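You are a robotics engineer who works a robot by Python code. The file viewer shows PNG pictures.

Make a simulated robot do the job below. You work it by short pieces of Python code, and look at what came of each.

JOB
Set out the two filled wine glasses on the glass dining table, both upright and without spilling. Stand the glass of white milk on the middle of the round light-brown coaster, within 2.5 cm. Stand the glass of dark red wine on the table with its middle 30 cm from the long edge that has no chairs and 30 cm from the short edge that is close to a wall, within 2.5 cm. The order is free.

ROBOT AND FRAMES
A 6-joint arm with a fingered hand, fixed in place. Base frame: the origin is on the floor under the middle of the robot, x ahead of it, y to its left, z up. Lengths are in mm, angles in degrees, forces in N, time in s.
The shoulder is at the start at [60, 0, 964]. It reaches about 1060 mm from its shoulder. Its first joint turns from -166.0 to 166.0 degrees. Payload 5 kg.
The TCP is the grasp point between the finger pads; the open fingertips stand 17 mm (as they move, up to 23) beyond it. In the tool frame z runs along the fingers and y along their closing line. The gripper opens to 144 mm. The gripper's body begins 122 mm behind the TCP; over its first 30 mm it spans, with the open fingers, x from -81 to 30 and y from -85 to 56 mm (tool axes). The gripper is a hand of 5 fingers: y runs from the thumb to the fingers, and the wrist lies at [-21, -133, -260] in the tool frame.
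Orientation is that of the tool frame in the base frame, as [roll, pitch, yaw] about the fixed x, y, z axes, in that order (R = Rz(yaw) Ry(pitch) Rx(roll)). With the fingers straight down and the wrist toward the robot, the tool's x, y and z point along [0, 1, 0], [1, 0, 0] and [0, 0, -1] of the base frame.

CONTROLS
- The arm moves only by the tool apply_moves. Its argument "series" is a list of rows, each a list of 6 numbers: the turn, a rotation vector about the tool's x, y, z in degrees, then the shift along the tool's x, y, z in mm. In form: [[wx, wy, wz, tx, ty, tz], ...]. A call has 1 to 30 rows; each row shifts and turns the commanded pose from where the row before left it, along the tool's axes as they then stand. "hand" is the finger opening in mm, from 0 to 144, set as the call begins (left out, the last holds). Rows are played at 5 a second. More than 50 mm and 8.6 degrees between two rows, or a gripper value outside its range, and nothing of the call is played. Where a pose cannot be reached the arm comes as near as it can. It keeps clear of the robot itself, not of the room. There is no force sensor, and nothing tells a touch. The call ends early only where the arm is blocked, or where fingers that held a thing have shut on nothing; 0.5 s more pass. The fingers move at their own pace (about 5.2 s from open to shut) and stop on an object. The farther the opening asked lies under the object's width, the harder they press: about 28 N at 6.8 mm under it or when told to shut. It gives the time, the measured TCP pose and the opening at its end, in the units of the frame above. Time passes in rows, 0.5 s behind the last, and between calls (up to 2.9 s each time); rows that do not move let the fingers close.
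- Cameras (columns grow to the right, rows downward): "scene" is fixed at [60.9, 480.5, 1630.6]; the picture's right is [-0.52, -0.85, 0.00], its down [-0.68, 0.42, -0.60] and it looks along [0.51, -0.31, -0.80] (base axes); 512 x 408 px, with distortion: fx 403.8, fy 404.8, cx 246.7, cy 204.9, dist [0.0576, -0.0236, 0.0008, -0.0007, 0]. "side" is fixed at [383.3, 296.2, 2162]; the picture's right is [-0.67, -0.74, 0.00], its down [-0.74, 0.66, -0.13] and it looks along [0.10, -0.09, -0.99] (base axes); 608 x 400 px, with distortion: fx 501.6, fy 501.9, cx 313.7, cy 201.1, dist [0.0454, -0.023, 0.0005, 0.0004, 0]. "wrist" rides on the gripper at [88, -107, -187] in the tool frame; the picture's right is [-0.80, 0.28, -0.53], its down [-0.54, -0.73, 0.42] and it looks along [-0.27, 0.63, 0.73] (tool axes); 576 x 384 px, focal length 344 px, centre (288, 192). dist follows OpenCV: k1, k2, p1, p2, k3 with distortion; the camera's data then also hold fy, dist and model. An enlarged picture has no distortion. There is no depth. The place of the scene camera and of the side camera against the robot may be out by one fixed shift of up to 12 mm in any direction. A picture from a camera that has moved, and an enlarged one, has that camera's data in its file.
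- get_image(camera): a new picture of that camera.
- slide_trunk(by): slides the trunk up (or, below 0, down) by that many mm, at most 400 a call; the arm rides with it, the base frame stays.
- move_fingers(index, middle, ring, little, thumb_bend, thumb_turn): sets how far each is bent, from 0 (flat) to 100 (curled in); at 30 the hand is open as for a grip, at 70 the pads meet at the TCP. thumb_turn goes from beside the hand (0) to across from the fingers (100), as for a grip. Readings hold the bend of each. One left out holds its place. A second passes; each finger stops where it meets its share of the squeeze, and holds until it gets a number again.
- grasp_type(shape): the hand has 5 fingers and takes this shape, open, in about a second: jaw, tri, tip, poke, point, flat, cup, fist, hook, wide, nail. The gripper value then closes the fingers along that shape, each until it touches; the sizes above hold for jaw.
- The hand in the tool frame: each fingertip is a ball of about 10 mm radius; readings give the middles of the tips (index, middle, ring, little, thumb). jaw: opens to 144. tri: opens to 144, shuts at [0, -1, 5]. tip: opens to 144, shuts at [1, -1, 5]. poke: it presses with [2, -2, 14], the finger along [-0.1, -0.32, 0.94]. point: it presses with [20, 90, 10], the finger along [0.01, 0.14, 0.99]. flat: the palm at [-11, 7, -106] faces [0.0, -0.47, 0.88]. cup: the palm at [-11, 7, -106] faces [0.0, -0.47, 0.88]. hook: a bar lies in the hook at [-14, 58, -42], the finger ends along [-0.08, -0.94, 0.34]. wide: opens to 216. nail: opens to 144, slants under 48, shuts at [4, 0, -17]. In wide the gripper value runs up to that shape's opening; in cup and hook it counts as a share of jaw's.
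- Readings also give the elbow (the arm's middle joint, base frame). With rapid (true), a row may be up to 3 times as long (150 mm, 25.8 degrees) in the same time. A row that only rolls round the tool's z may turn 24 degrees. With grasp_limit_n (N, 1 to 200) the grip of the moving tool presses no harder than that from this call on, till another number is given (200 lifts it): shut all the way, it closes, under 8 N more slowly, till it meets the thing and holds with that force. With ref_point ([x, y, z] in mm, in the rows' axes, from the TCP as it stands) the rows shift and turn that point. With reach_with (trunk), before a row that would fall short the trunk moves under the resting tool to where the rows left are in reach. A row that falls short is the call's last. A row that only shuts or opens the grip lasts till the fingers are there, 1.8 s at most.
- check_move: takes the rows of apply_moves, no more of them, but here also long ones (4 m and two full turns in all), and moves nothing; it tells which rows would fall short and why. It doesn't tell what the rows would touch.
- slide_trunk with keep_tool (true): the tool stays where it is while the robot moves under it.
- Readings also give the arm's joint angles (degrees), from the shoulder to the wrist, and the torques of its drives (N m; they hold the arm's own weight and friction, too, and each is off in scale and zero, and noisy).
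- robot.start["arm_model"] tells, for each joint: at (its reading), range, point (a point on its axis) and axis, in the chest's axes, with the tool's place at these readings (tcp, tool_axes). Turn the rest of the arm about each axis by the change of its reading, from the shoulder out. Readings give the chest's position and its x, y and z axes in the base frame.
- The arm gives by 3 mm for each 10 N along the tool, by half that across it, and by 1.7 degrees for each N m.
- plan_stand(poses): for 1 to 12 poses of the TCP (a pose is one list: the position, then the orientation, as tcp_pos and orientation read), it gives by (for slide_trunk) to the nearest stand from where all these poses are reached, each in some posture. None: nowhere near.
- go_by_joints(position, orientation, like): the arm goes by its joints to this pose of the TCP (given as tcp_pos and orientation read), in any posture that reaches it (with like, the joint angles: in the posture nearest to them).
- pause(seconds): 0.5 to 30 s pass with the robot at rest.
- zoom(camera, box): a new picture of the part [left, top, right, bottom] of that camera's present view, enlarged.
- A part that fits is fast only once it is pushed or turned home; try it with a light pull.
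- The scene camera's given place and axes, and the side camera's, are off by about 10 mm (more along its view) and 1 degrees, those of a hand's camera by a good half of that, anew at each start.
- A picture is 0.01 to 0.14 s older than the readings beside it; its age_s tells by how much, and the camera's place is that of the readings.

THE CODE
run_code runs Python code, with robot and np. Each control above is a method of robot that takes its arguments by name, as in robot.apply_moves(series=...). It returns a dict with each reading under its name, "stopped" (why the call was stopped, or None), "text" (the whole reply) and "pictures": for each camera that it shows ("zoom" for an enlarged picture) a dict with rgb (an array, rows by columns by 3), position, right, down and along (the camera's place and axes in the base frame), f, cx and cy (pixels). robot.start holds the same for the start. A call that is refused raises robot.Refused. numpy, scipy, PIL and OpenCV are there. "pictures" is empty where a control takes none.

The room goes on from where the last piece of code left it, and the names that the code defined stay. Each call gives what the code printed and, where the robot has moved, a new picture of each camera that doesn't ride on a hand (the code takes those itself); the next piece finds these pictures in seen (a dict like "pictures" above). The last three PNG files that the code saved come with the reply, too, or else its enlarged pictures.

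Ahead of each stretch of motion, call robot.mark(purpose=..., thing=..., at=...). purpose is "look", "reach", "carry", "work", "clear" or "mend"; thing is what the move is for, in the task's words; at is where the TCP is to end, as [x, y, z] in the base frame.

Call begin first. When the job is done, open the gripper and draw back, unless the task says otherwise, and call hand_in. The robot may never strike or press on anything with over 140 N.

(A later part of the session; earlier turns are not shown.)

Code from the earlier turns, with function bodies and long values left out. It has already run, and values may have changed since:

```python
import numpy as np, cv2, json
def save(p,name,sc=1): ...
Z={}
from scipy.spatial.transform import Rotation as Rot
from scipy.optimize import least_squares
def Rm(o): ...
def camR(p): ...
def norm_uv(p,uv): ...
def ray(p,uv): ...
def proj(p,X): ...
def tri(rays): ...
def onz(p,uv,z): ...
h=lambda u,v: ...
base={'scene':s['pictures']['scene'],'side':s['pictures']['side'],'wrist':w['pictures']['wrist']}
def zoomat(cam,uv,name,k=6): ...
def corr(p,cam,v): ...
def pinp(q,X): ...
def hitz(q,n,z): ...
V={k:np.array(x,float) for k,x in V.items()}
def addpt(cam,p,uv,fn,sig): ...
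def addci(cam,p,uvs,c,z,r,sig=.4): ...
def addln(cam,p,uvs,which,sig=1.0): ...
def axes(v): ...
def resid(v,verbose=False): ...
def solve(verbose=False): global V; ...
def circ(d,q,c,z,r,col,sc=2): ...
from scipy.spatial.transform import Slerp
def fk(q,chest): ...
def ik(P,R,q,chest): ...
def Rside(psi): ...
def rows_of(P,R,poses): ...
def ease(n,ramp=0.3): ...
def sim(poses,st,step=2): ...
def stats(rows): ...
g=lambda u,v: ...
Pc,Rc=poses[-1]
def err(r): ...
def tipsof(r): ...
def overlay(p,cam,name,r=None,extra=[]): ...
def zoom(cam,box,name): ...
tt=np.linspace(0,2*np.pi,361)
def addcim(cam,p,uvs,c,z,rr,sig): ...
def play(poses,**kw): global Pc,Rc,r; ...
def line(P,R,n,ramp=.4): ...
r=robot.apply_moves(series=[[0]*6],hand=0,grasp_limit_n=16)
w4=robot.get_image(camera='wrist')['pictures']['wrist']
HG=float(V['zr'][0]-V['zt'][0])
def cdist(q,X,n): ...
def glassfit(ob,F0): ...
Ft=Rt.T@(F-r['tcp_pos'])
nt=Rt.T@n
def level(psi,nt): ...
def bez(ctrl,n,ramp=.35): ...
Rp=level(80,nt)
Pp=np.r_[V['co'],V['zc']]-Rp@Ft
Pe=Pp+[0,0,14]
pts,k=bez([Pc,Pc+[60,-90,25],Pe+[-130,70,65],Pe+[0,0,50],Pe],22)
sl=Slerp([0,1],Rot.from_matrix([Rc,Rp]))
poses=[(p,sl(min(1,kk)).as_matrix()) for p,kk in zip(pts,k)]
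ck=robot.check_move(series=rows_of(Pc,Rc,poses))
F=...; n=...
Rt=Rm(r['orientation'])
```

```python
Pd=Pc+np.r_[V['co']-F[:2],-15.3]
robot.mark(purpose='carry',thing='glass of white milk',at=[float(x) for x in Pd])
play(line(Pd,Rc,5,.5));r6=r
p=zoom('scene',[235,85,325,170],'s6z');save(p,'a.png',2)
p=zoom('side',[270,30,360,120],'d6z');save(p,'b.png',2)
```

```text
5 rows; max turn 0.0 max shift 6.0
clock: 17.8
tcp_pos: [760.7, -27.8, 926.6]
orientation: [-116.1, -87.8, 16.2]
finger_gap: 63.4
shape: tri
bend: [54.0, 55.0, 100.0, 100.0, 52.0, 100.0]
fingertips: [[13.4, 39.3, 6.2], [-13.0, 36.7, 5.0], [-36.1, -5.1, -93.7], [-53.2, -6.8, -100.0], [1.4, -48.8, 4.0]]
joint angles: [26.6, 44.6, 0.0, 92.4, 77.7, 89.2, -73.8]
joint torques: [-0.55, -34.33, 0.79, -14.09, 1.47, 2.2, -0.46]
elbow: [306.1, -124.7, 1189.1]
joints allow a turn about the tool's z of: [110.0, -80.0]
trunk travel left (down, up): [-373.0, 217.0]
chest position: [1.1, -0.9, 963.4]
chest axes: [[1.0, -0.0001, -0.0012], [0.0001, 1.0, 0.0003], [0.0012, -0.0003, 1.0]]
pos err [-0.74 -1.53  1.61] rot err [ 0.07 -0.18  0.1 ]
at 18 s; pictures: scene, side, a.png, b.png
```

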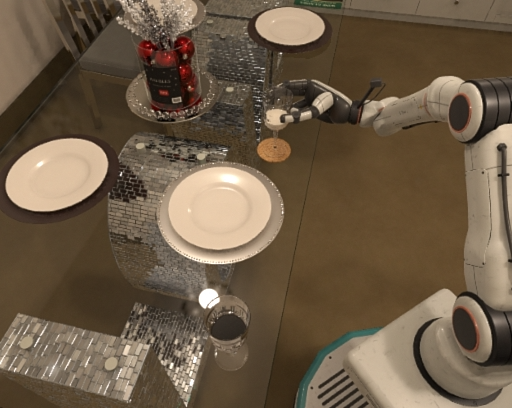

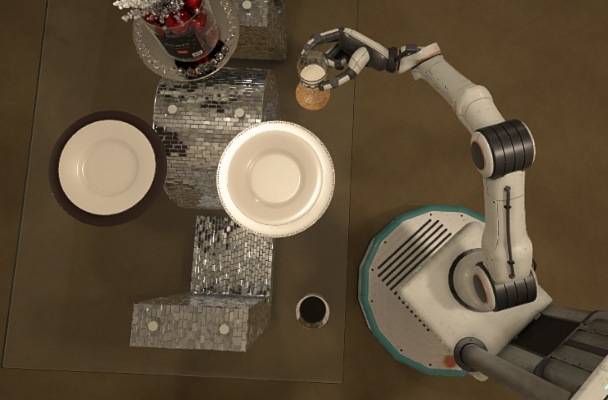

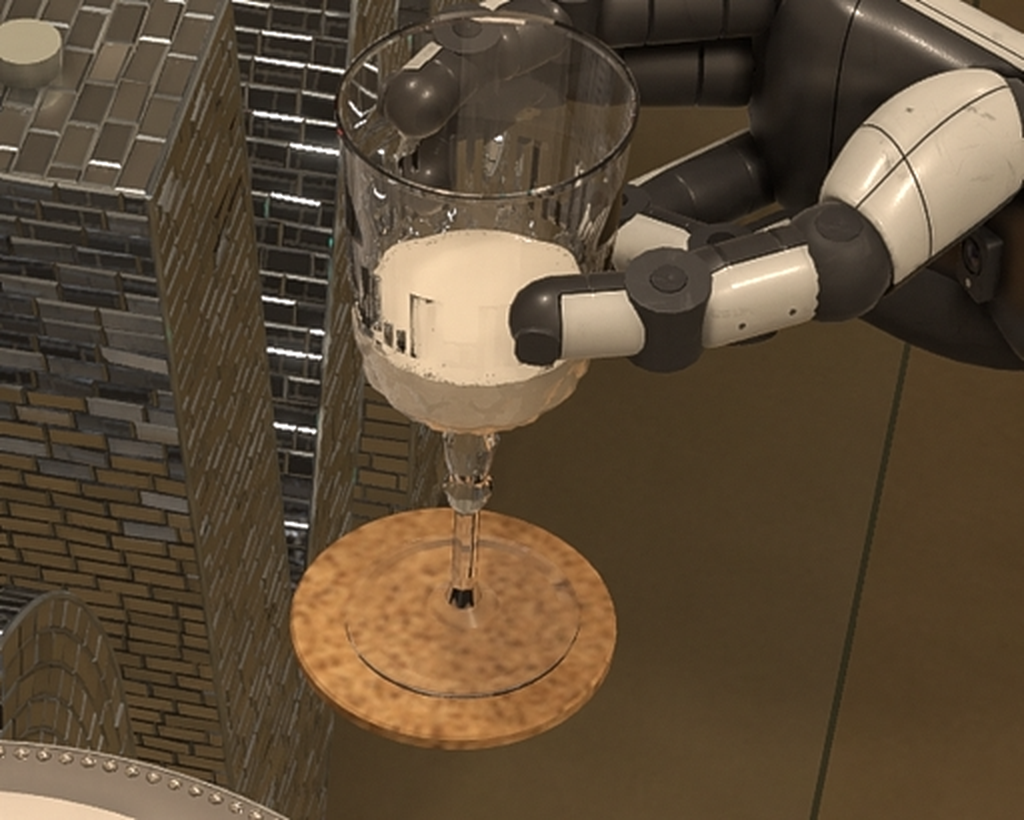

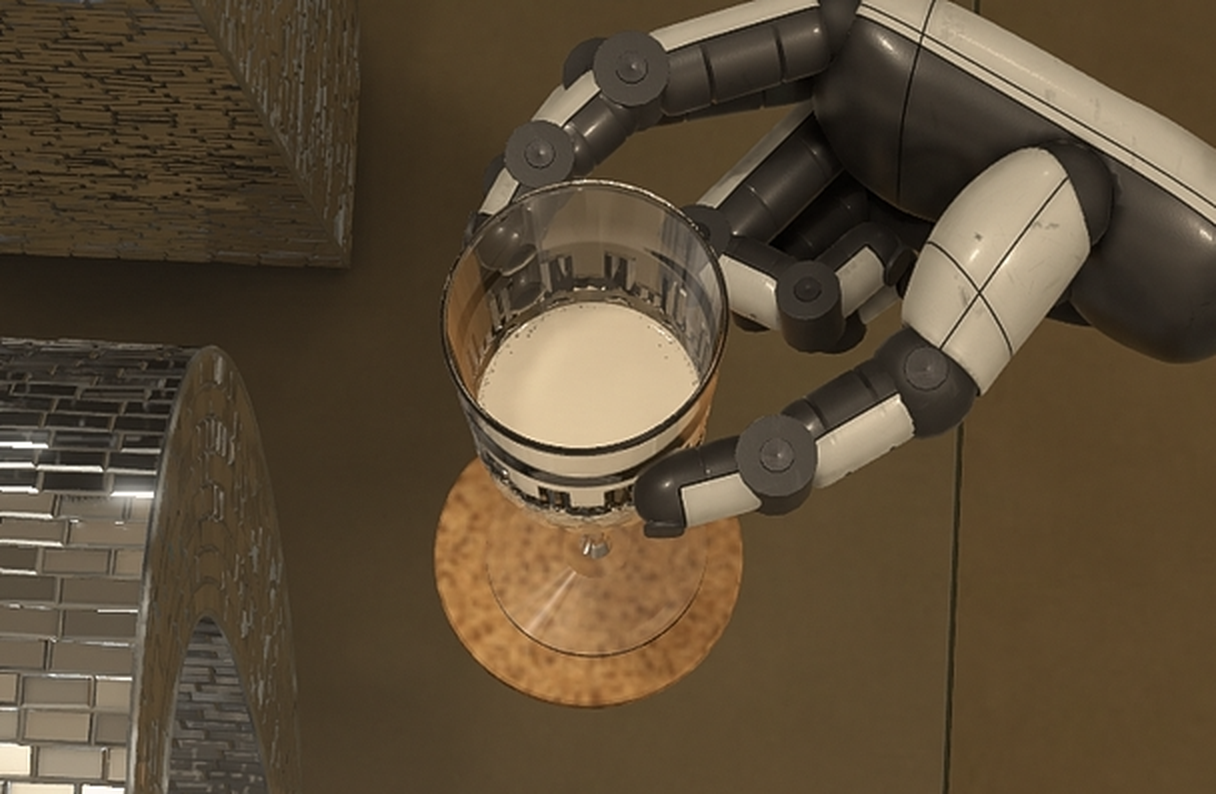

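```python
Pb=Pc-85*Rside(80)[:,2]
robot.mark(purpose='clear',thing='glass of white milk',at=[float(x) for x in Pb])
r=robot.apply_moves(series=[[0]*6],hand=118);print(r['text'])
p=zoom('scene',[235,85,325,170],'s7z');save(p,'a.png',2)
p=zoom('side',[270,30,360,120],'d7z');save(p,'b.png',2)
HM=np.array([[69,6,11],[72,-18,12],[68,-55,13],[86,-55,13],[40,-115,22],[-69,5,11],[-72,-28,13],[-64,-75,16],[36,-47,11],[15,-47,10],[-4,-50,11],[-20,-150,35],[-70,-190,40],[-133,-260,70],[-107,-187,25]],float)
def clear(poses,xy):
    return np.array([ (np.linalg.norm((p+HM[:,:1]*R[:,1]+HM[:,1:2]*R[:,2])[:,:2]-xy,axis=1)-HM[:,2]-39).min() for p,R in poses]).round()
Rw=Rside(133);zg=V['zt'][0]+155
Pgw=np.r_[V['wine'],zg]-5*Rw[:,2]+3*Rw[:,1]
Pprew=Pgw-95*Rw[:,2]
z80=Rside(80)[:,2]
pts,k=bez([Pc,Pc-130*z80,Pc-200*z80+[-60,0,15],np.array([560,20,940.]),Pprew-150*Rw[:,2]+[0,0,8],Pprew],22,.3)
sl=Slerp([0,1],Rot.from_matrix([Rc,Rw]))
sm=lambda x:(lambda y:y*y*(3-2*y))(np.clip(x,0,1))
poses=[(p,sl(sm((kk-.12)/.85)).as_matrix()) for p,kk in zip(pts,k)]
print('milk',clear(poses,V['co']));print('wine',clear(poses,V['wine']))
sim(poses+[(Pgw,Rw)],r,2);stats(rows_of(Pc,Rc,poses))
print(robot.check_move(series=rows_of(Pc,Rc,poses+[(Pgw,Rw)]))['text'])
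```

```text
clock: 19.5
tcp_pos: [761.6, -27.8, 924.8]
orientation: [-114.4, -87.7, 14.5]
finger_gap: 118.6
shape: tri
bend: [37.0, 37.0, 96.0, 96.0, 37.0, 98.0]
fingertips: [[13.0, 67.9, 5.7], [-12.4, 68.7, 4.7], [-35.4, -11.7, -80.1], [-51.8, -11.3, -87.7], [-0.2, -70.9, 3.6]]
joint angles: [26.5, 44.6, 0.0, 92.5, 77.6, 89.0, -73.8]
joint torques: [0.14, -36.51, 0.86, -14.83, 2.23, 2.85, -0.36]
elbow: [304.1, -120.7, 1187.2]
joints allow a turn about the tool's z of: [110.0, -80.0]
trunk travel left (down, up): [-373.0, 217.0]
chest position: [1.3, -0.9, 963.3]
chest axes: [[1.0, 0.0, -0.0014], [0.0, 1.0, 0.0003], [0.0014, -0.0003, 1.0]]
milk [  3.   9.  19.  30.  44.  54.  40.  27.  34.  37.  52.  85. 101. 130. 150. 142. 147. 161. 177. 187. 192. 192.]
wine [497. 501. 508. 521. 535. 536. 505. 466. 428. 391. 354. 318. 282. 245. 208. 170. 134. 104.  83.  71.  66.  66.]
0 [761. -27. 925.] [ 26.  45.   0.  93.  78.  89. -74.] 0.0 elb [ 308. -124. 1188.] wr [ 584. -260.  914.]
2 [757. -46. 925.] [ 28.  45.   0.  91.  76.  90. -73.] 0.0 elb [ 307. -133. 1185.] wr [ 580. -279.  914.]
4 [736. -99. 927.] [ 34.  46.   0.  89.  70.  95. -73.] 0.0 elb [ 296. -157. 1180.] wr [ 559. -332.  916.]
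6 [ 665. -107.  933.] [ 38.  41.   0.  98.  61. 102. -80.] 0.0 elb [ 266. -164. 1205.] wr [ 500. -349.  921.]
8 [607. -43. 935.] [ 36.  36.   0. 107.  54. 108. -87.] 0.0 elb [ 255. -143. 1226.] wr [ 478. -306.  921.]
10 [561.  30. 934.] [ 31.  34.   0. 112.  47. 113. -92.] 0.0 elb [ 259. -119. 1235.] wr [ 486. -253.  918.]
12 [518. 105. 932.] [ 23.  33.   0. 114.  42. 117. -96.] 0.0 elb [ 269.  -89. 1238.] wr [ 504. -187.  914.]
14 [475. 181. 929.] [ 13.  32.   0. 117.  41. 118. -99.] 0.0 elb [ 277.  -53. 1241.] wr [ 514. -109.  909.]
16 [430. 251. 926.] [   4.   31.    0.  121.   44.  115. -100.] 0.0 elb [ 275.  -16. 1248.] wr [503. -32. 905.]
18 [396. 296. 923.] [  -2.   29.    0.  126.   50.  112. -101.] 0.0 elb [ 265.    7. 1255.] wr [476.  15. 901.]
20 [383. 310. 922.] [  -4.   28.    0.  128.   53.  110. -102.] 0.0 elb [ 260.   14. 1259.] wr [463.  29. 900.]
22 [318. 380. 922.] [ -17.   23.    0.  137.   67.  105. -103.] 0.0 elb [ 229.   49. 1273.] wr [398.  99. 900.]
22 rows; max turn 6.1 max shift 43.3
every row is in reach
fingertips at the last pose, as now bent (base frame): [[363.0, 431.0, 936.0], [364.0, 431.0, 911.0], [364.0, 314.0, 888.0], [369.0, 308.0, 871.0], [263.0, 335.0, 923.0]]
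at 20 s; pictures: scene, side, a.png, b.png
```

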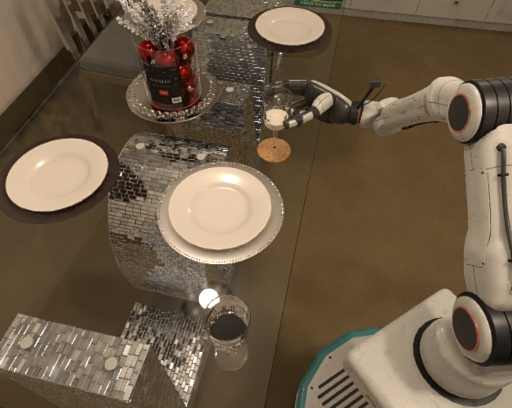

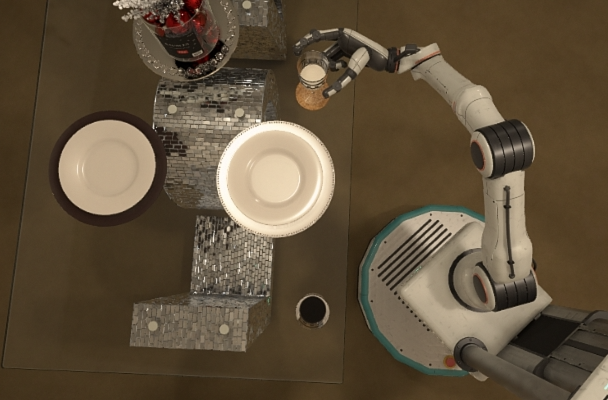

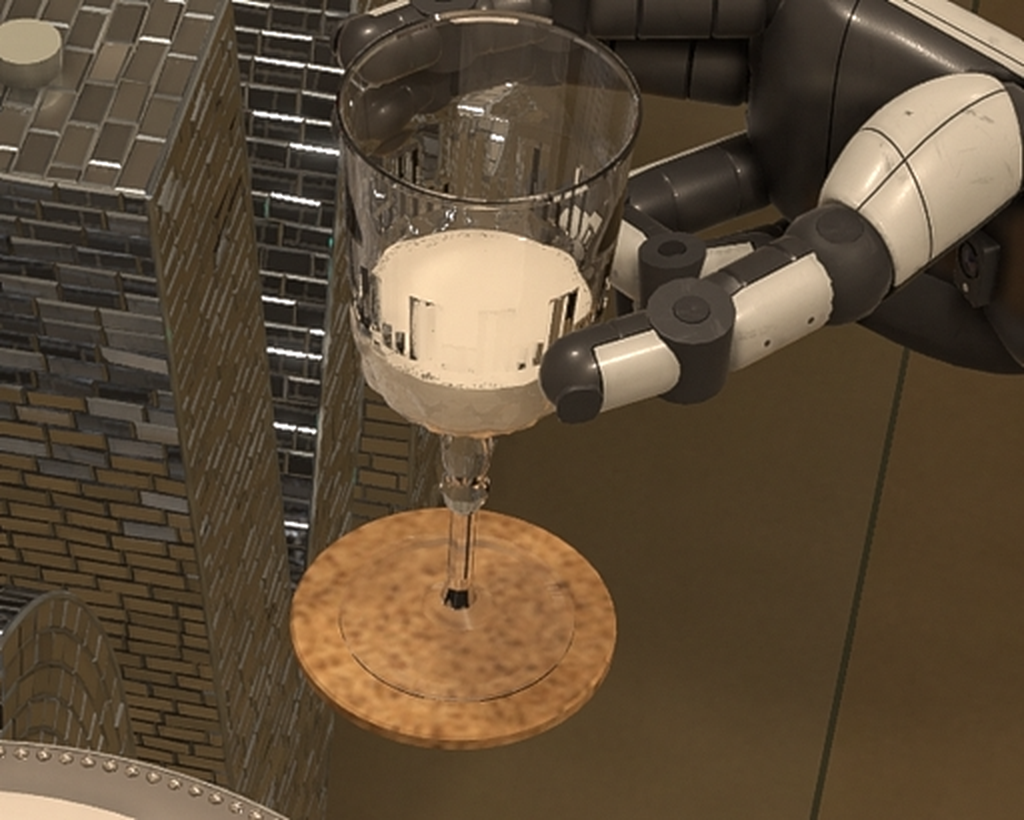

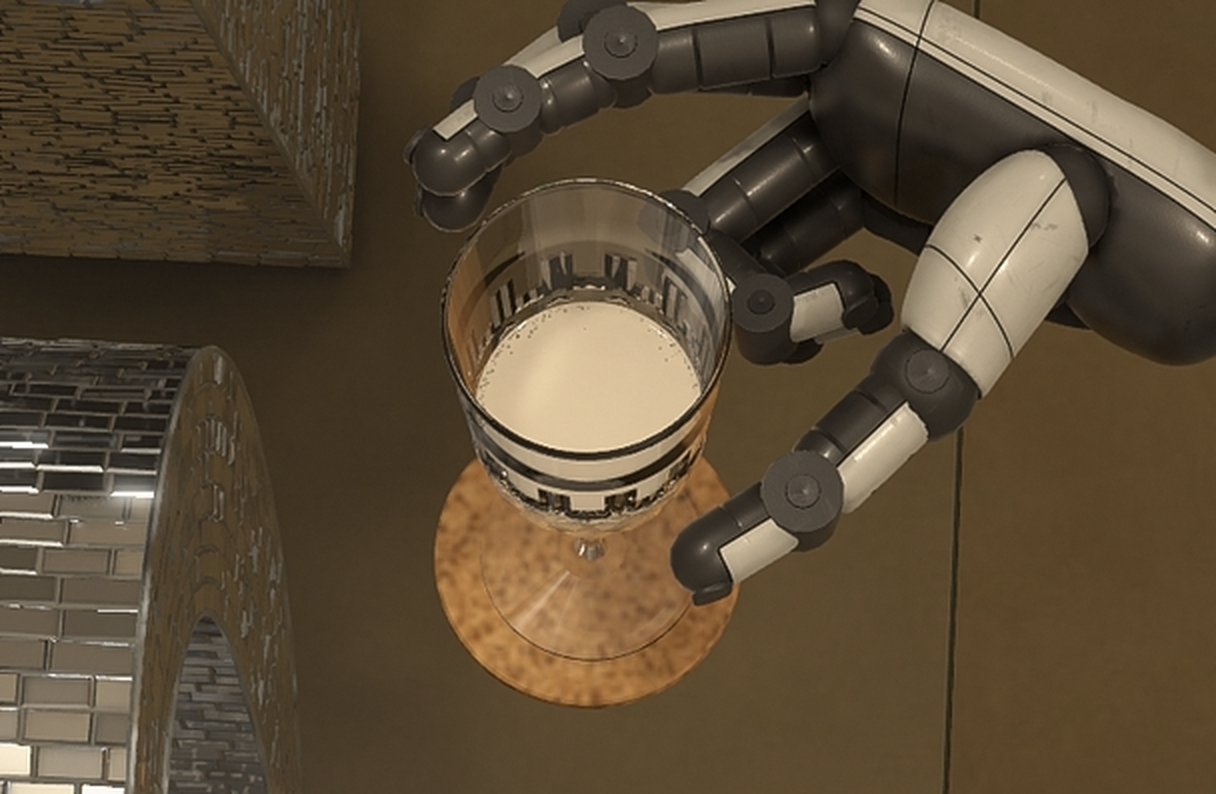

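```python
R80=Rside(80)
Pb=Pc-100*z80-25*R80[:,1]+[0,0,4]
pts,k=bez([Pc,Pc-60*z80,Pc-95*z80,Pb],7,.4)
sl=Slerp([0,1],Rot.from_matrix([Rc,R80]));pa=[(p,sl(min(1,kk)).as_matrix()) for p,kk in zip(pts,k)]
bias=np.array([-0.6,1.8,1.2])
Pgc=Pgw-bias
pts,k=bez([Pb,Pb+[-150,-15,8],np.array([545,-10,938.]),Pgc-290*Rw[:,2]+[0,0,8],Pgc-170*Rw[:,2],Pgc],26,.33)
sl=Slerp([0,1],Rot.from_matrix([R80,Rw]));pb=[(p,sl(sm(kk/.85)).as_matrix()) for p,kk in zip(pts,k)]
cm=clear(pa+pb,V['co']);cw=clear(pb,V['wine']);print(cm);print(cw)
print('lateral',np.array([(p-Pgc)@Rw[:,1] for p,_ in pb[-9:]]),np.array([(p-Pgc)@Rw[:,2] for p,_ in pb[-9:]]))
stats(rows_of(*pa[-1],pb));sim(pa+pb,r,4)
if cm[5:].min()>=28 and cw[:-5].min()>=14:
    robot.mark(purpose='clear',thing='glass of white milk',at=[float(x) for x in Pb])
    play(pa)
    if not r['stopped']:
        robot.mark(purpose='reach',thing='glass of dark red wine',at=[float(x) for x in Pgw])
        play(pb)
        ex=[(V['wine'],V['zr'][0],V['rr'][0],'red'),(V['wine'],V['zt'][0],V['rf'][0],'red')]
        overlay(zoom('side',[262,268,362,342],'d8'),'side','a.png',r,ex[:1])
        overlay(zoom('scene',[175,278,285,378],'s8'),'scene','b.png',r,ex)
```

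```text
[  5.  18.  27.  45.  57.  58.  57.  57.  57.  56.  54.  52.  51.  51.  55.  65.  62.  74. 100. 111. 133. 153. 150. 150. 162. 184. 210. 232. 250. 262. 268.
 271. 271.]
[543. 541. 537. 530. 518. 499. 473. 441. 408. 375. 342. 310. 278. 245. 212. 179. 145. 109.  77.  51.  32.  22.  18.  10.   7.   7.]
lateral [-4.82 -1.99 -0.64 -0.15 -0.02 -0.   -0.   -0.    0.  ] [-142.83 -105.98  -72.86  -45.39  -24.67  -10.89   -3.33   -0.42    0.  ]
26 rows; max turn 5.4 max shift 38.6
0 [761. -29. 925.] [ 27.  45.   0.  92.  78.  89. -74.] 0.0 elb [ 308. -125. 1187.] wr [ 584. -262.  913.]
4 [ 735. -114.  927.] [ 35.  48.   0.  87.  69.  97. -75.] 0.0 elb [ 298. -167. 1171.] wr [ 558. -347.  907.]
8 [ 716. -121.  929.] [ 36.  47.   0.  90.  67.  99. -78.] 0.0 elb [ 289. -170. 1178.] wr [ 540. -354.  908.]
12 [ 648. -112.  933.] [ 40.  41.   0. 101.  60. 105. -85.] 0.0 elb [ 260. -168. 1207.] wr [ 481. -352.  911.]
16 [555.  -2. 934.] [ 35.  34.   0. 114.  48. 114. -95.] 0.0 elb [ 248. -132. 1237.] wr [ 457. -277.  912.]
20 [492. 139. 929.] [ 19.  32.   0. 117.  41. 117. -99.] 0.0 elb [ 271.  -74. 1241.] wr [ 499. -153.  907.]
24 [412. 271. 923.] [   1.   30.    0.  124.   47.  114. -101.] 0.0 elb [ 270.   -6. 1251.] wr [488. -12. 901.]
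28 [335. 360. 921.] [ -13.   24.    0.  135.   63.  106. -103.] 0.0 elb [ 238.   39. 1269.] wr [415.  79. 899.]
32 [318. 378. 920.] [ -16.   23.    0.  137.   67.  105. -104.] 0.0 elb [ 231.   48. 1273.] wr [398.  97. 899.]
7 rows; max turn 0.6 max shift 26.2
clock: 22.0
tcp_pos: [719.4, -119.7, 929.7]
orientation: [-36.3, -89.9, -63.7]
finger_gap: 118.6
shape: tri
bend: [37.0, 37.0, 95.0, 96.0, 37.0, 98.0]
fingertips: [[13.0, 69.6, 5.4], [-12.4, 68.7, 4.7], [-34.7, -10.2, -78.8], [-50.6, -11.1, -88.0], [-0.7, -69.8, 4.0]]
joint angles: [36.3, 46.9, 0.0, 89.2, 67.2, 99.4, -77.1]
joint torques: [-0.26, -36.18, 1.38, -14.28, 2.47, 2.83, -0.35]
elbow: [288.9, -165.6, 1176.8]
joints allow a turn about the tool's z of: [110.0, -70.0]
trunk travel left (down, up): [-373.0, 217.0]
chest position: [1.2, -1.1, 963.3]
chest axes: [[1.0, 0.0, -0.0013], [0.0, 1.0, 0.0006], [0.0013, -0.0006, 1.0]]
pos err [-0.05  0.71  0.71] rot err [0.09 0.04 0.  ]
26 rows; max turn 5.4 max shift 38.6
clock: 28.1
tcp_pos: [318.1, 378.3, 922.0]
orientation: [-19.6, -89.8, -27.5]
finger_gap: 118.6
shape: tri
bend: [37.0, 37.0, 95.0, 96.0, 37.0, 98.0]
fingertips: [[13.0, 69.6, 5.4], [-12.4, 68.7, 4.7], [-34.7, -10.2, -78.8], [-50.6, -11.1, -88.0], [-0.7, -69.8, 4.0]]
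joint angles: [-16.0, 23.2, 0.0, 137.1, 66.5, 104.9, -103.4]
joint torques: [0.95, -23.58, 0.8, -9.25, 0.99, 2.99, -0.24]
elbow: [225.6, 48.5, 1271.1]
joints allow a turn about the tool's z of: [160.0, -40.0]
trunk travel left (down, up): [-373.0, 217.0]
chest position: [0.9, 0.7, 962.4]
chest axes: [[1.0, 0.0, -0.0007], [0.0, 1.0, -0.0009], [0.0007, 0.0009, 1.0]]
pos err [-0.15 -0.09  1.51] rot err [ 0.09  0.18 -0.1 ]
side tip [295.42 431.36] 45
side tip [307.3  419.92] 44
side tip [914.24 473.69] 44
scene tip [181.5 274. ] 46
scene tip [199.96 317.45] 45
scene tip [800.01 459.17] 47
at 28 s; pictures: scene, side, a.png, b.png
```

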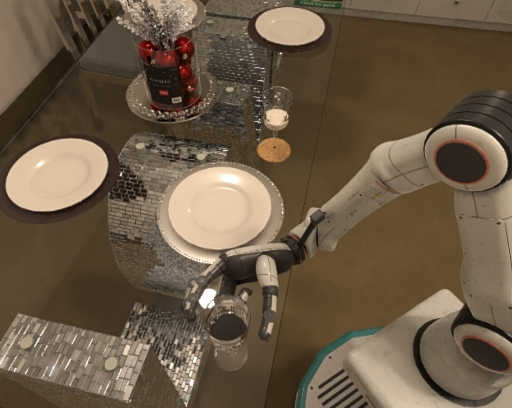

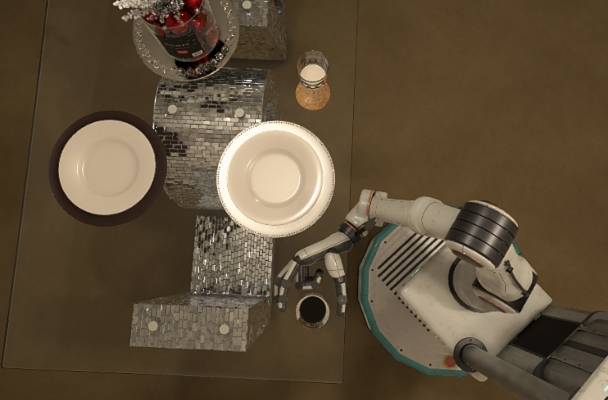

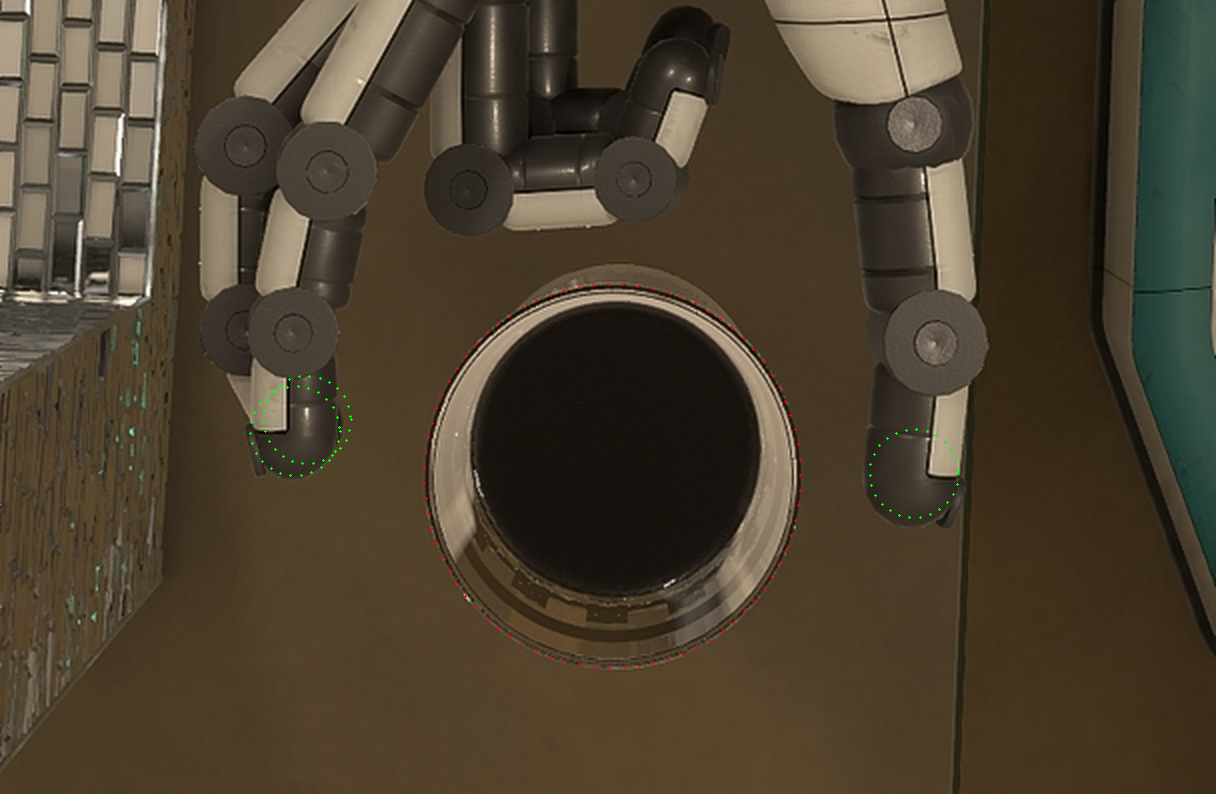

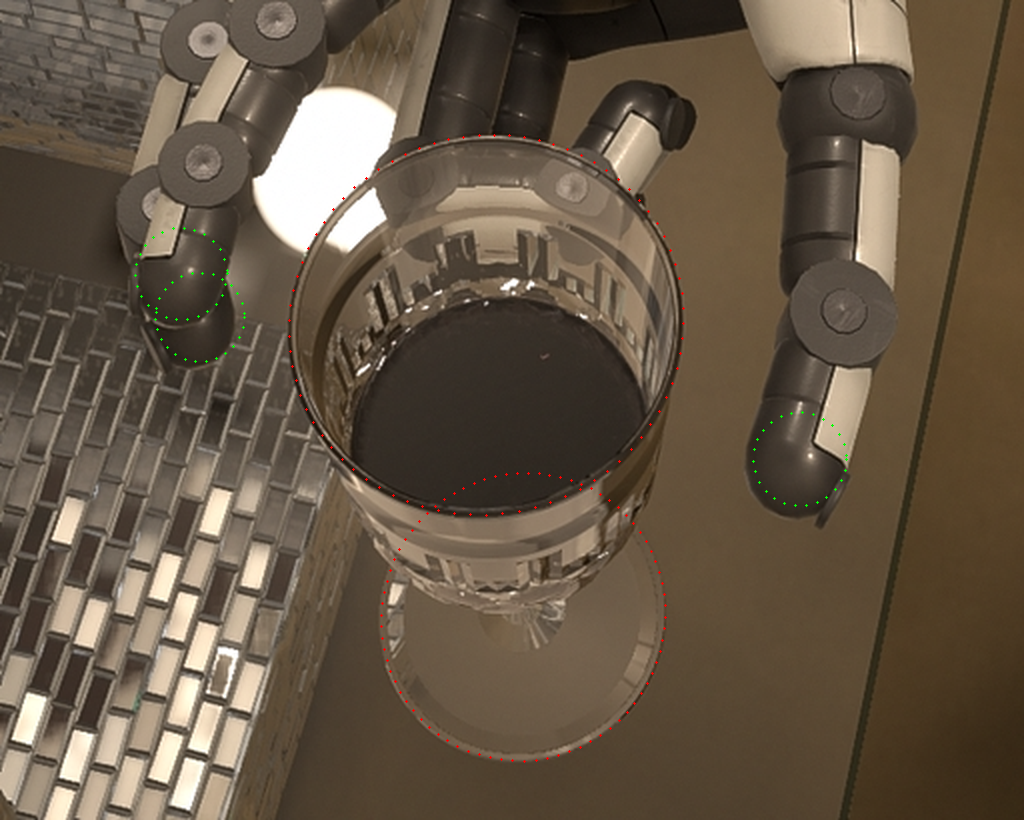

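```python
r=robot.apply_moves(series=[[0]*6],hand=0,grasp_limit_n=12);print(r['text']);err(r)
overlay(zoom('side',[262,268,362,342],'d9'),'side','a.png',r,ex[:1])
overlay(zoom('scene',[175,278,285,378],'s9'),'scene','b.png',r,ex);r9=r
```

```text
clock: 31.0
tcp_pos: [317.7, 377.8, 921.7]
orientation: [-19.6, -89.8, -27.5]
finger_gap: 63.8
shape: tri
bend: [53.0, 54.0, 99.0, 100.0, 52.0, 100.0]
fingertips: [[12.7, 40.3, 5.3], [-11.9, 39.1, 4.8], [-34.9, -10.3, -87.2], [-50.8, -10.5, -94.9], [0.0, -45.7, 3.7]]
joint angles: [-15.9, 23.3, 0.0, 137.1, 66.3, 105.0, -103.6]
joint torques: [0.18, -21.85, 0.81, -8.03, 0.76, 2.52, -0.36]
elbow: [228.8, 50.0, 1271.6]
joints allow a turn about the tool's z of: [160.0, -40.0]
trunk travel left (down, up): [-373.0, 217.0]
chest position: [0.8, 0.7, 962.4]
chest axes: [[1.0, 0.0, -0.0006], [0.0, 1.0, -0.001], [0.0006, 0.001, 1.0]]
pos err [-0.55 -0.59  1.21] rot err [ 0.09  0.18 -0.1 ]
side tip [428.73 441.83] 45
side tip [438.97 431.45] 44
side tip [810.86 463.07] 44
scene tip [311.42 309.46] 46
scene tip [327.14 352.03] 45
scene tip [695.18 428.01] 46
at 31 s; pictures: scene, side, a.png, b.png
```

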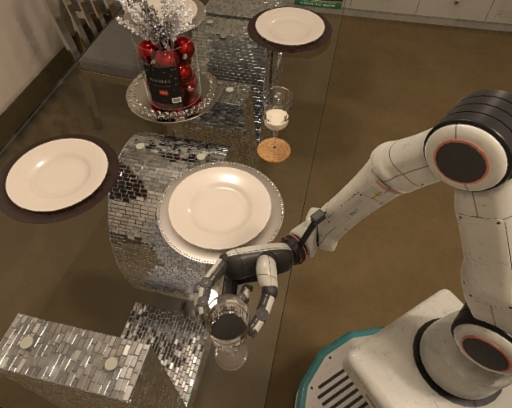

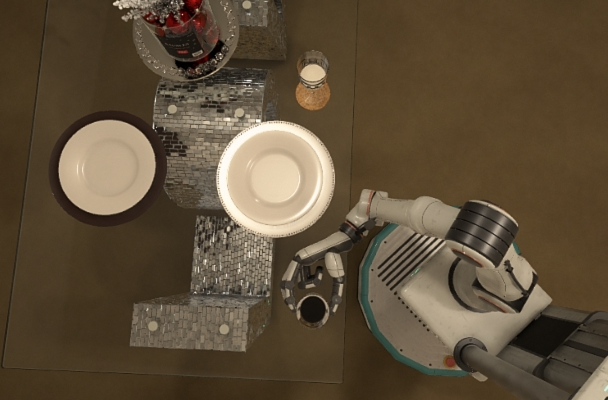

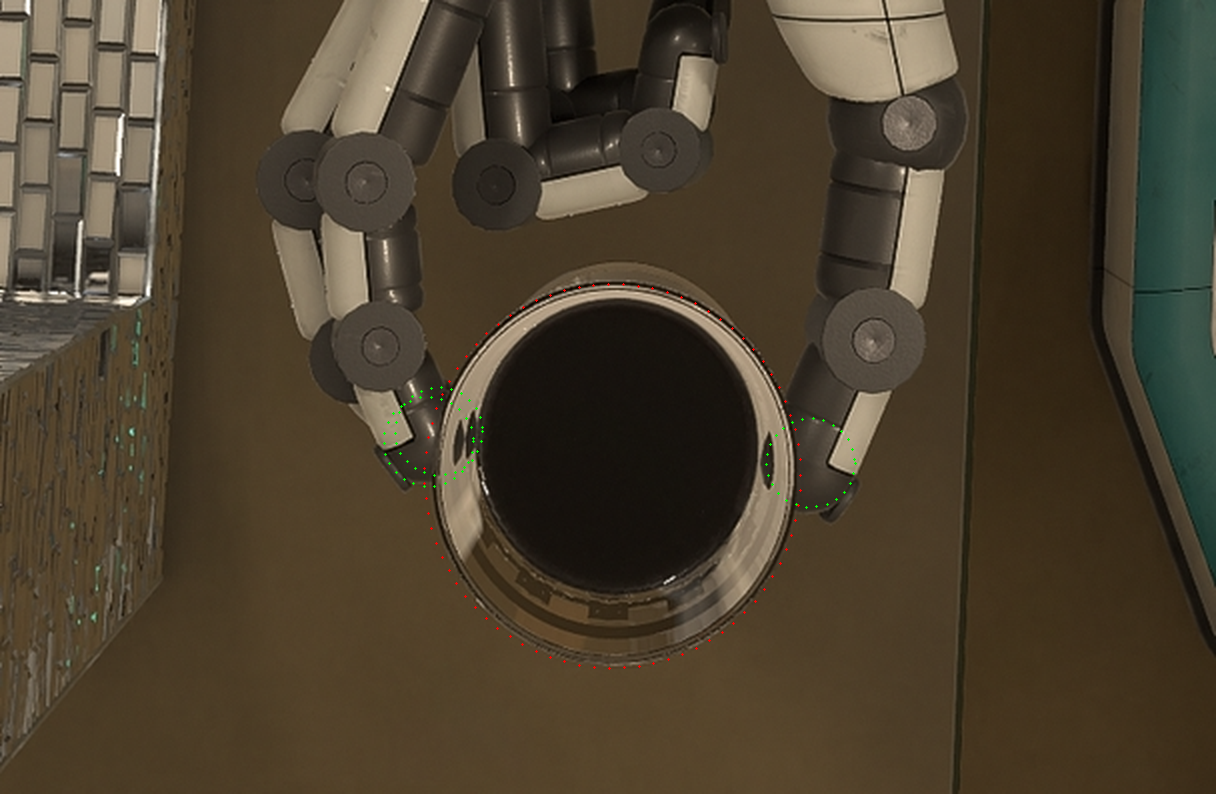

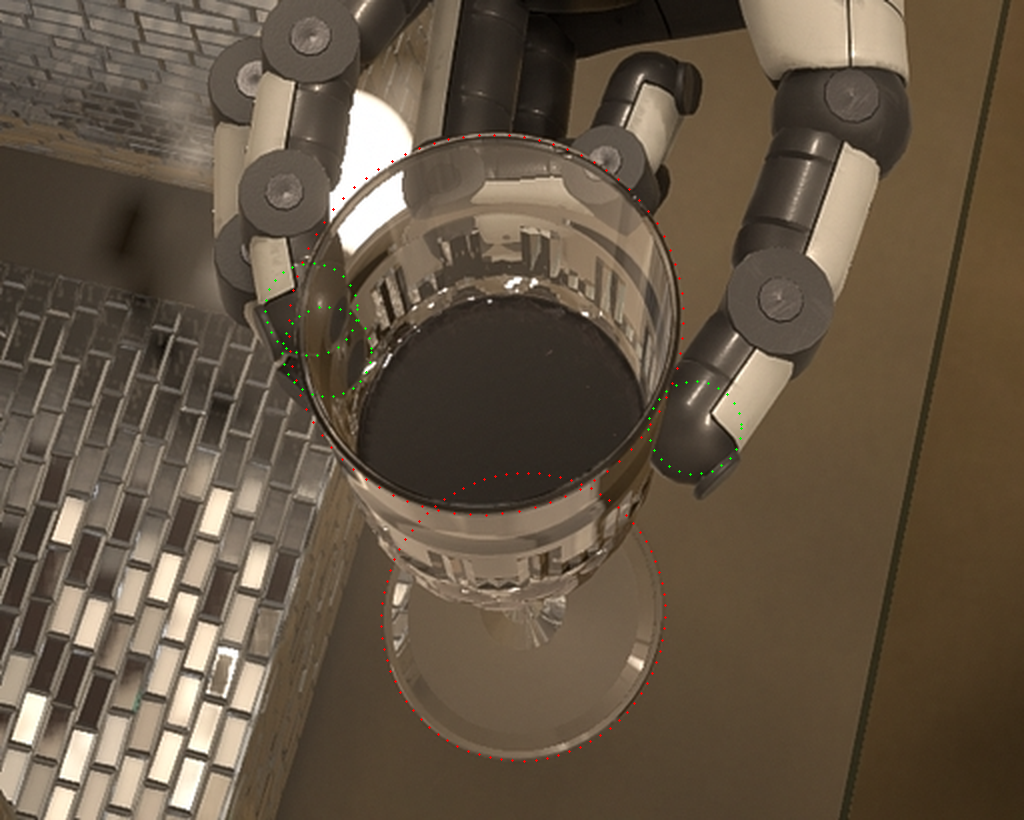

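```python
a_,b_=axes(V);TG=V['corner']+300*a_+300*b_
Rt=Rm(r['orientation']);Ft=Rt.T@(np.r_[V['wine'],V['zt']]-r['tcp_pos']);print(Ft)
Rp=Rside(105);Pp=np.r_[TG,V['zt']]-Rp@Ft;Pe=Pp+[0,0,15]
pts,k=bez([Pc,Pc+[0,0,50],Pc+[30,10,70],Pe+[-40,-15,45],Pe+[0,0,30],Pe],19,.4)
sl=Slerp([0,1],Rot.from_matrix([Rc,Rp]));poses=[(p,sl(sm((kk-.04)/.94)).as_matrix()) for p,kk in zip(pts,k)]
sim(poses,r,3)
ck=robot.check_move(series=rows_of(Pc,Rc,poses));print(ck['text'])
if ck['text'].startswith('every row'):
    robot.mark(purpose='carry',thing='glass of dark red wine',at=[float(x) for x in Pp])
    play(poses);r10=r
    u=proj(corr(base['scene'],'scene',V),np.r_[TG,890])[0];p=zoom('scene',[int(u[0]-55),int(u[1]-45),int(u[0]+55),int(u[1]+45)],'s10');save(p,'a.png',2)
    u=proj(corr(base['side'],'side',V),np.r_[TG,890])[0];p=zoom('side',[int(u[0]-50),int(u[1]-35),int(u[0]+50),int(u[1]+35)],'d10');save(p,'b.png',2)
    w10=robot.get_image(camera='wrist')['pictures']['wrist'];save(w10,'c.png',2)
```

```text
[-155.03   -1.24    6.27]
0 [318. 378. 921.] [ -16.   23.    0.  137.   66.  105. -103.] 0.0 elb [ 229.   49. 1272.] wr [398.  97. 900.]
3 [321. 379. 939.] [ -16.   20.    0.  137.   67.  104. -100.] 0.0 elb [ 213.   44. 1281.] wr [400.  98. 918.]
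6 [363. 394. 971.] [-17.  17.   0. 134.  73.  99. -92.] 0.0 elb [ 196.   41. 1289.] wr [421. 107. 950.]
9 [431. 418. 977.] [-19.  18.   0. 131.  88.  91. -89.] 0.0 elb [ 200.   47. 1287.] wr [432. 125. 956.]
12 [497. 441. 968.] [-21.  22.   0. 126. 102.  83. -89.] 0.0 elb [ 218.   62. 1276.] wr [448. 152. 946.]
15 [532. 454. 945.] [-22.  28.   0. 121. 106.  82. -90.] 0.0 elb [ 246.   76. 1257.] wr [471. 168. 924.]
18 [534. 454. 937.] [-22.  29.   0. 121. 106.  83. -91.] 0.0 elb [ 252.   79. 1252.] wr [472. 168. 915.]
every row is in reach
fingertips at the last pose, as now bent (base frame): [[572.0, 469.0, 949.0], [570.0, 469.0, 925.0], [546.0, 367.0, 902.0], [548.0, 360.0, 886.0], [488.0, 446.0, 937.0]]
19 rows; max turn 3.9 max shift 24.0
clock: 35.0
tcp_pos: [534.2, 454.1, 937.0]
orientation: [-69.5, -89.8, -5.5]
finger_gap: 63.3
shape: tri
bend: [53.0, 54.0, 100.0, 100.0, 53.0, 100.0]
fingertips: [[12.6, 39.5, 5.1], [-12.8, 37.7, 4.7], [-34.6, -5.7, -93.4], [-52.3, -6.9, -99.6], [0.0, -45.7, 3.7]]
joint angles: [-22.2, 29.2, 0.0, 121.1, 106.4, 82.7, -91.4]
joint torques: [0.3, -30.71, 0.48, -14.06, 1.27, 3.26, -0.23]
elbow: [251.4, 78.7, 1256.9]
joints allow a turn about the tool's z of: [180.0, -60.0]
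trunk travel left (down, up): [-373.0, 217.0]
chest position: [1.2, 1.0, 962.3]
chest axes: [[1.0, 0.0, -0.0011], [0.0, 1.0, -0.0012], [0.0011, 0.0012, 1.0]]
pos err [ 0.53 -0.11  0.28] rot err [0.02 0.2  0.  ]
at 35 s; pictures: scene, side, a.png, b.png, c.png
```

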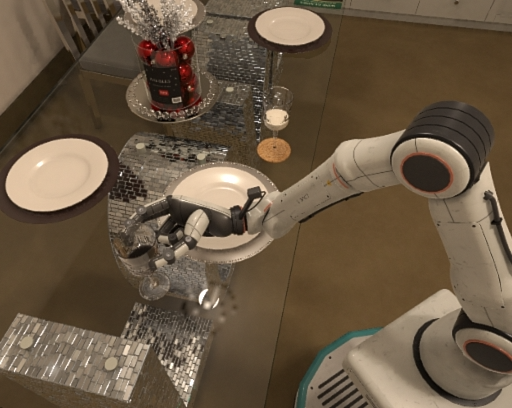

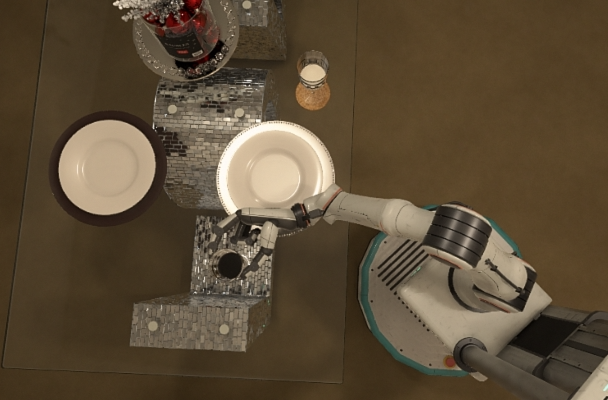

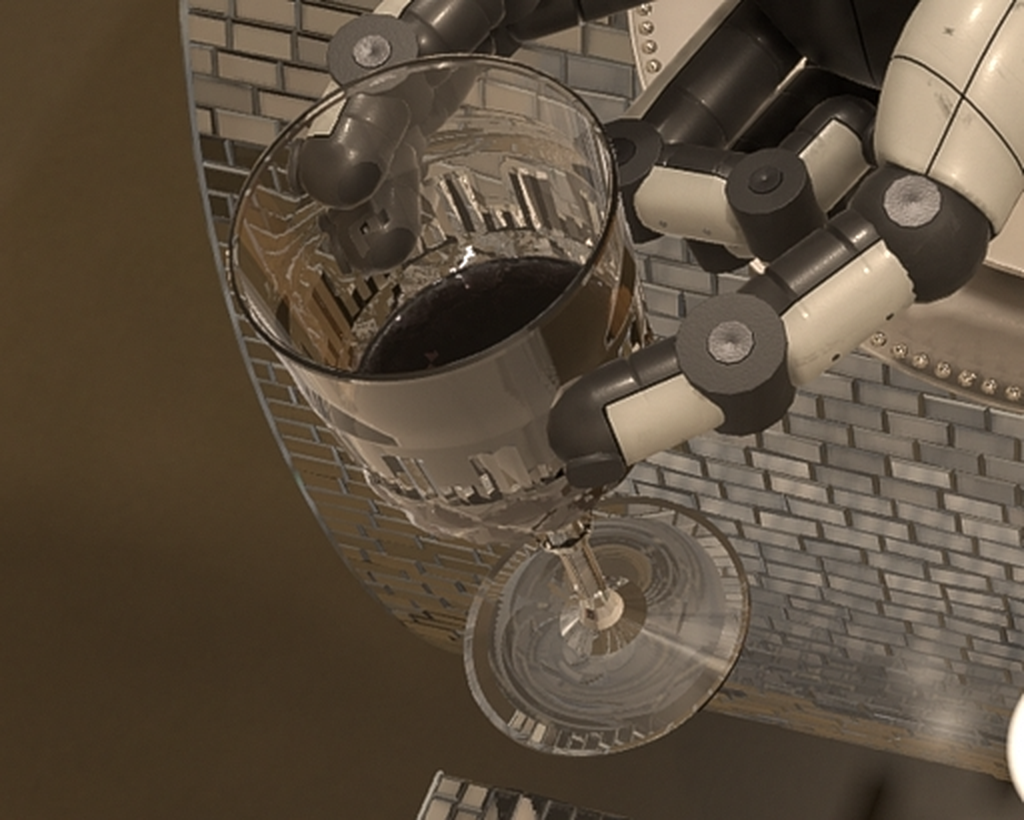

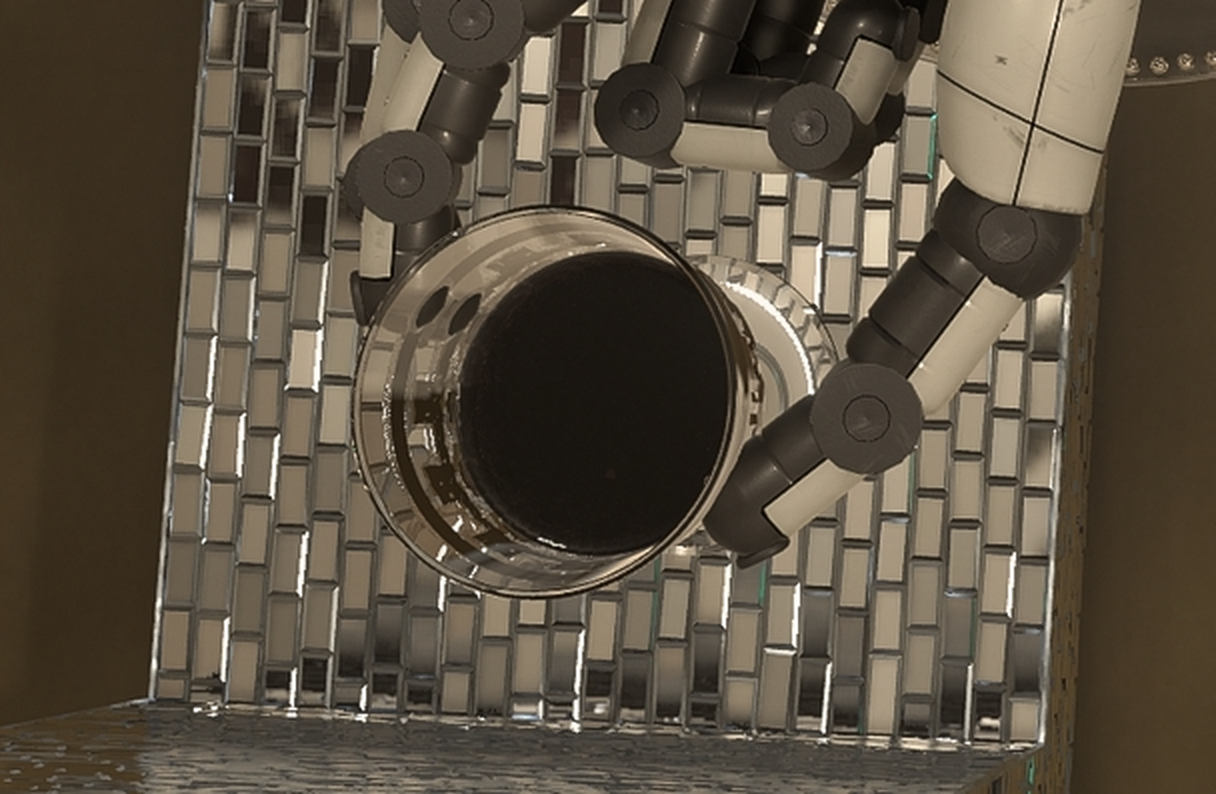

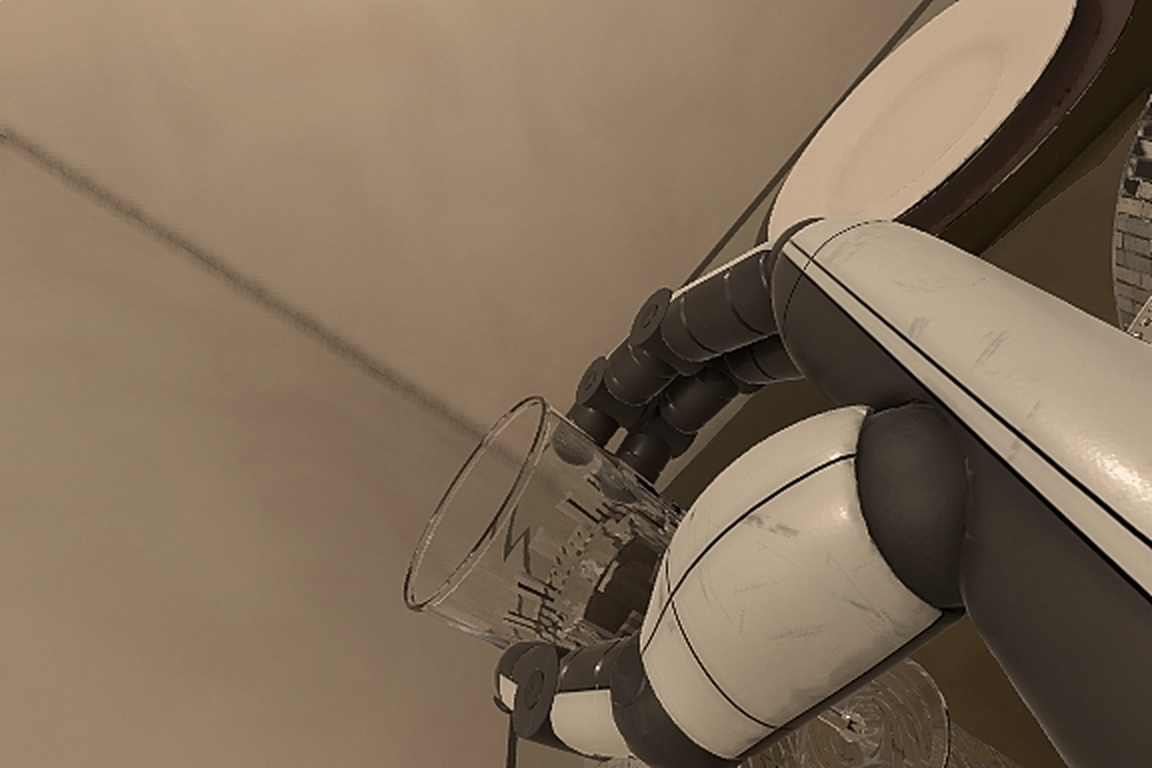

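```python
F,n=glassfit([('side',Z['d10'],'rim',[(351,405),(738,398),(550,205),(540,600)]),
 ('side',Z['d10'],'foot',[(710,254),(800,293),(836,355)]),
 ('scene',Z['s10'],'rim',[(227,255),(619,180),(470,54),(375,381)]),
 ('scene',Z['s10'],'foot',[(463,645),(751,605),(587,756),(630,497)])],np.r_[TG,782])
print('from edges',(F[:2]-V['corner'])@a_,(F[:2]-V['corner'])@b_,'height',F[2]-V['zt'])
Rt=Rm(r['orientation']);Ft=Rt.T@(F-r['tcp_pos']);nt=Rt.T@n;print('in tool',Ft,np.degrees(nt))
ax=np.cross(n,[0,0,1]);dR=Rot.from_rotvec(ax).as_matrix()
Pd=Pc+(np.r_[TG,V['zt'][0]-1.2]-dR@Rt@Ft-np.array(r['tcp_pos']));print(Pd-Pc)
if np.linalg.norm((Pd-Pc)[:2])<8 and -18.5<(Pd-Pc)[2]<-12 and np.linalg.norm(ax)<.06:
    robot.mark(purpose='carry',thing='glass of dark red wine',at=[float(x) for x in Pd])
    play(line(Pd,dR@Rc,5,.5));r11=r
    u=proj(corr(base['scene'],'scene',V),np.r_[TG,890])[0];bs=[int(u[0]-55),int(u[1]-45),int(u[0]+55),int(u[1]+45)];p=zoom('scene',bs,'s11');save(p,'a.png',2)
    u=proj(corr(base['side'],'side',V),np.r_[TG,890])[0];bd=[int(u[0]-50),int(u[1]-35),int(u[0]+50),int(u[1]+35)];p=zoom('side',bd,'d11');save(p,'b.png',2)
```

```text
foot [530.36 458.84 782.1 ] tilt [-0.4   0.22] res [-1.03 -0.48 -0.37 -0.35 -0.24  0.2  -0.25  0.03 -0.44 -0.41 -0.43  0.04  0.13 -0.5  -0.19]
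from edges 298.87179201984156 300.4375395080306 height [15.41]
in tool [-154.91   -1.98    5.38] [57.29  0.12  0.4 ]
[ -0.1    0.03 -16.63]
5 rows; max turn 0.2 max shift 6.4
clock: 36.3
tcp_pos: [535.3, 453.8, 922.1]
orientation: [33.9, -89.3, -109.0]
finger_gap: 63.2
shape: tri
bend: [53.0, 55.0, 100.0, 100.0, 53.0, 100.0]
fingertips: [[12.6, 39.5, 5.1], [-12.2, 38.7, 5.2], [-34.6, -5.7, -93.4], [-52.3, -6.9, -99.6], [1.4, -46.2, 4.6]]
joint angles: [-22.1, 31.8, 0.0, 120.6, 106.3, 85.2, -94.2]
joint torques: [0.44, -26.75, 0.43, -10.04, 0.2, 1.73, -0.43]
elbow: [260.6, 82.0, 1244.1]
joints allow a turn about the tool's z of: [180.0, -60.0]
trunk travel left (down, up): [-373.0, 217.0]
chest position: [1.0, 0.7, 962.5]
chest axes: [[1.0, 0.0, -0.0009], [0.0, 1.0, -0.001], [0.0009, 0.001, 1.0]]
pos err [ 1.73 -0.44  2.01] rot err [ 0.27 -0.01 -0.1 ]
at 36 s; pictures: scene, side, a.png, b.png
```

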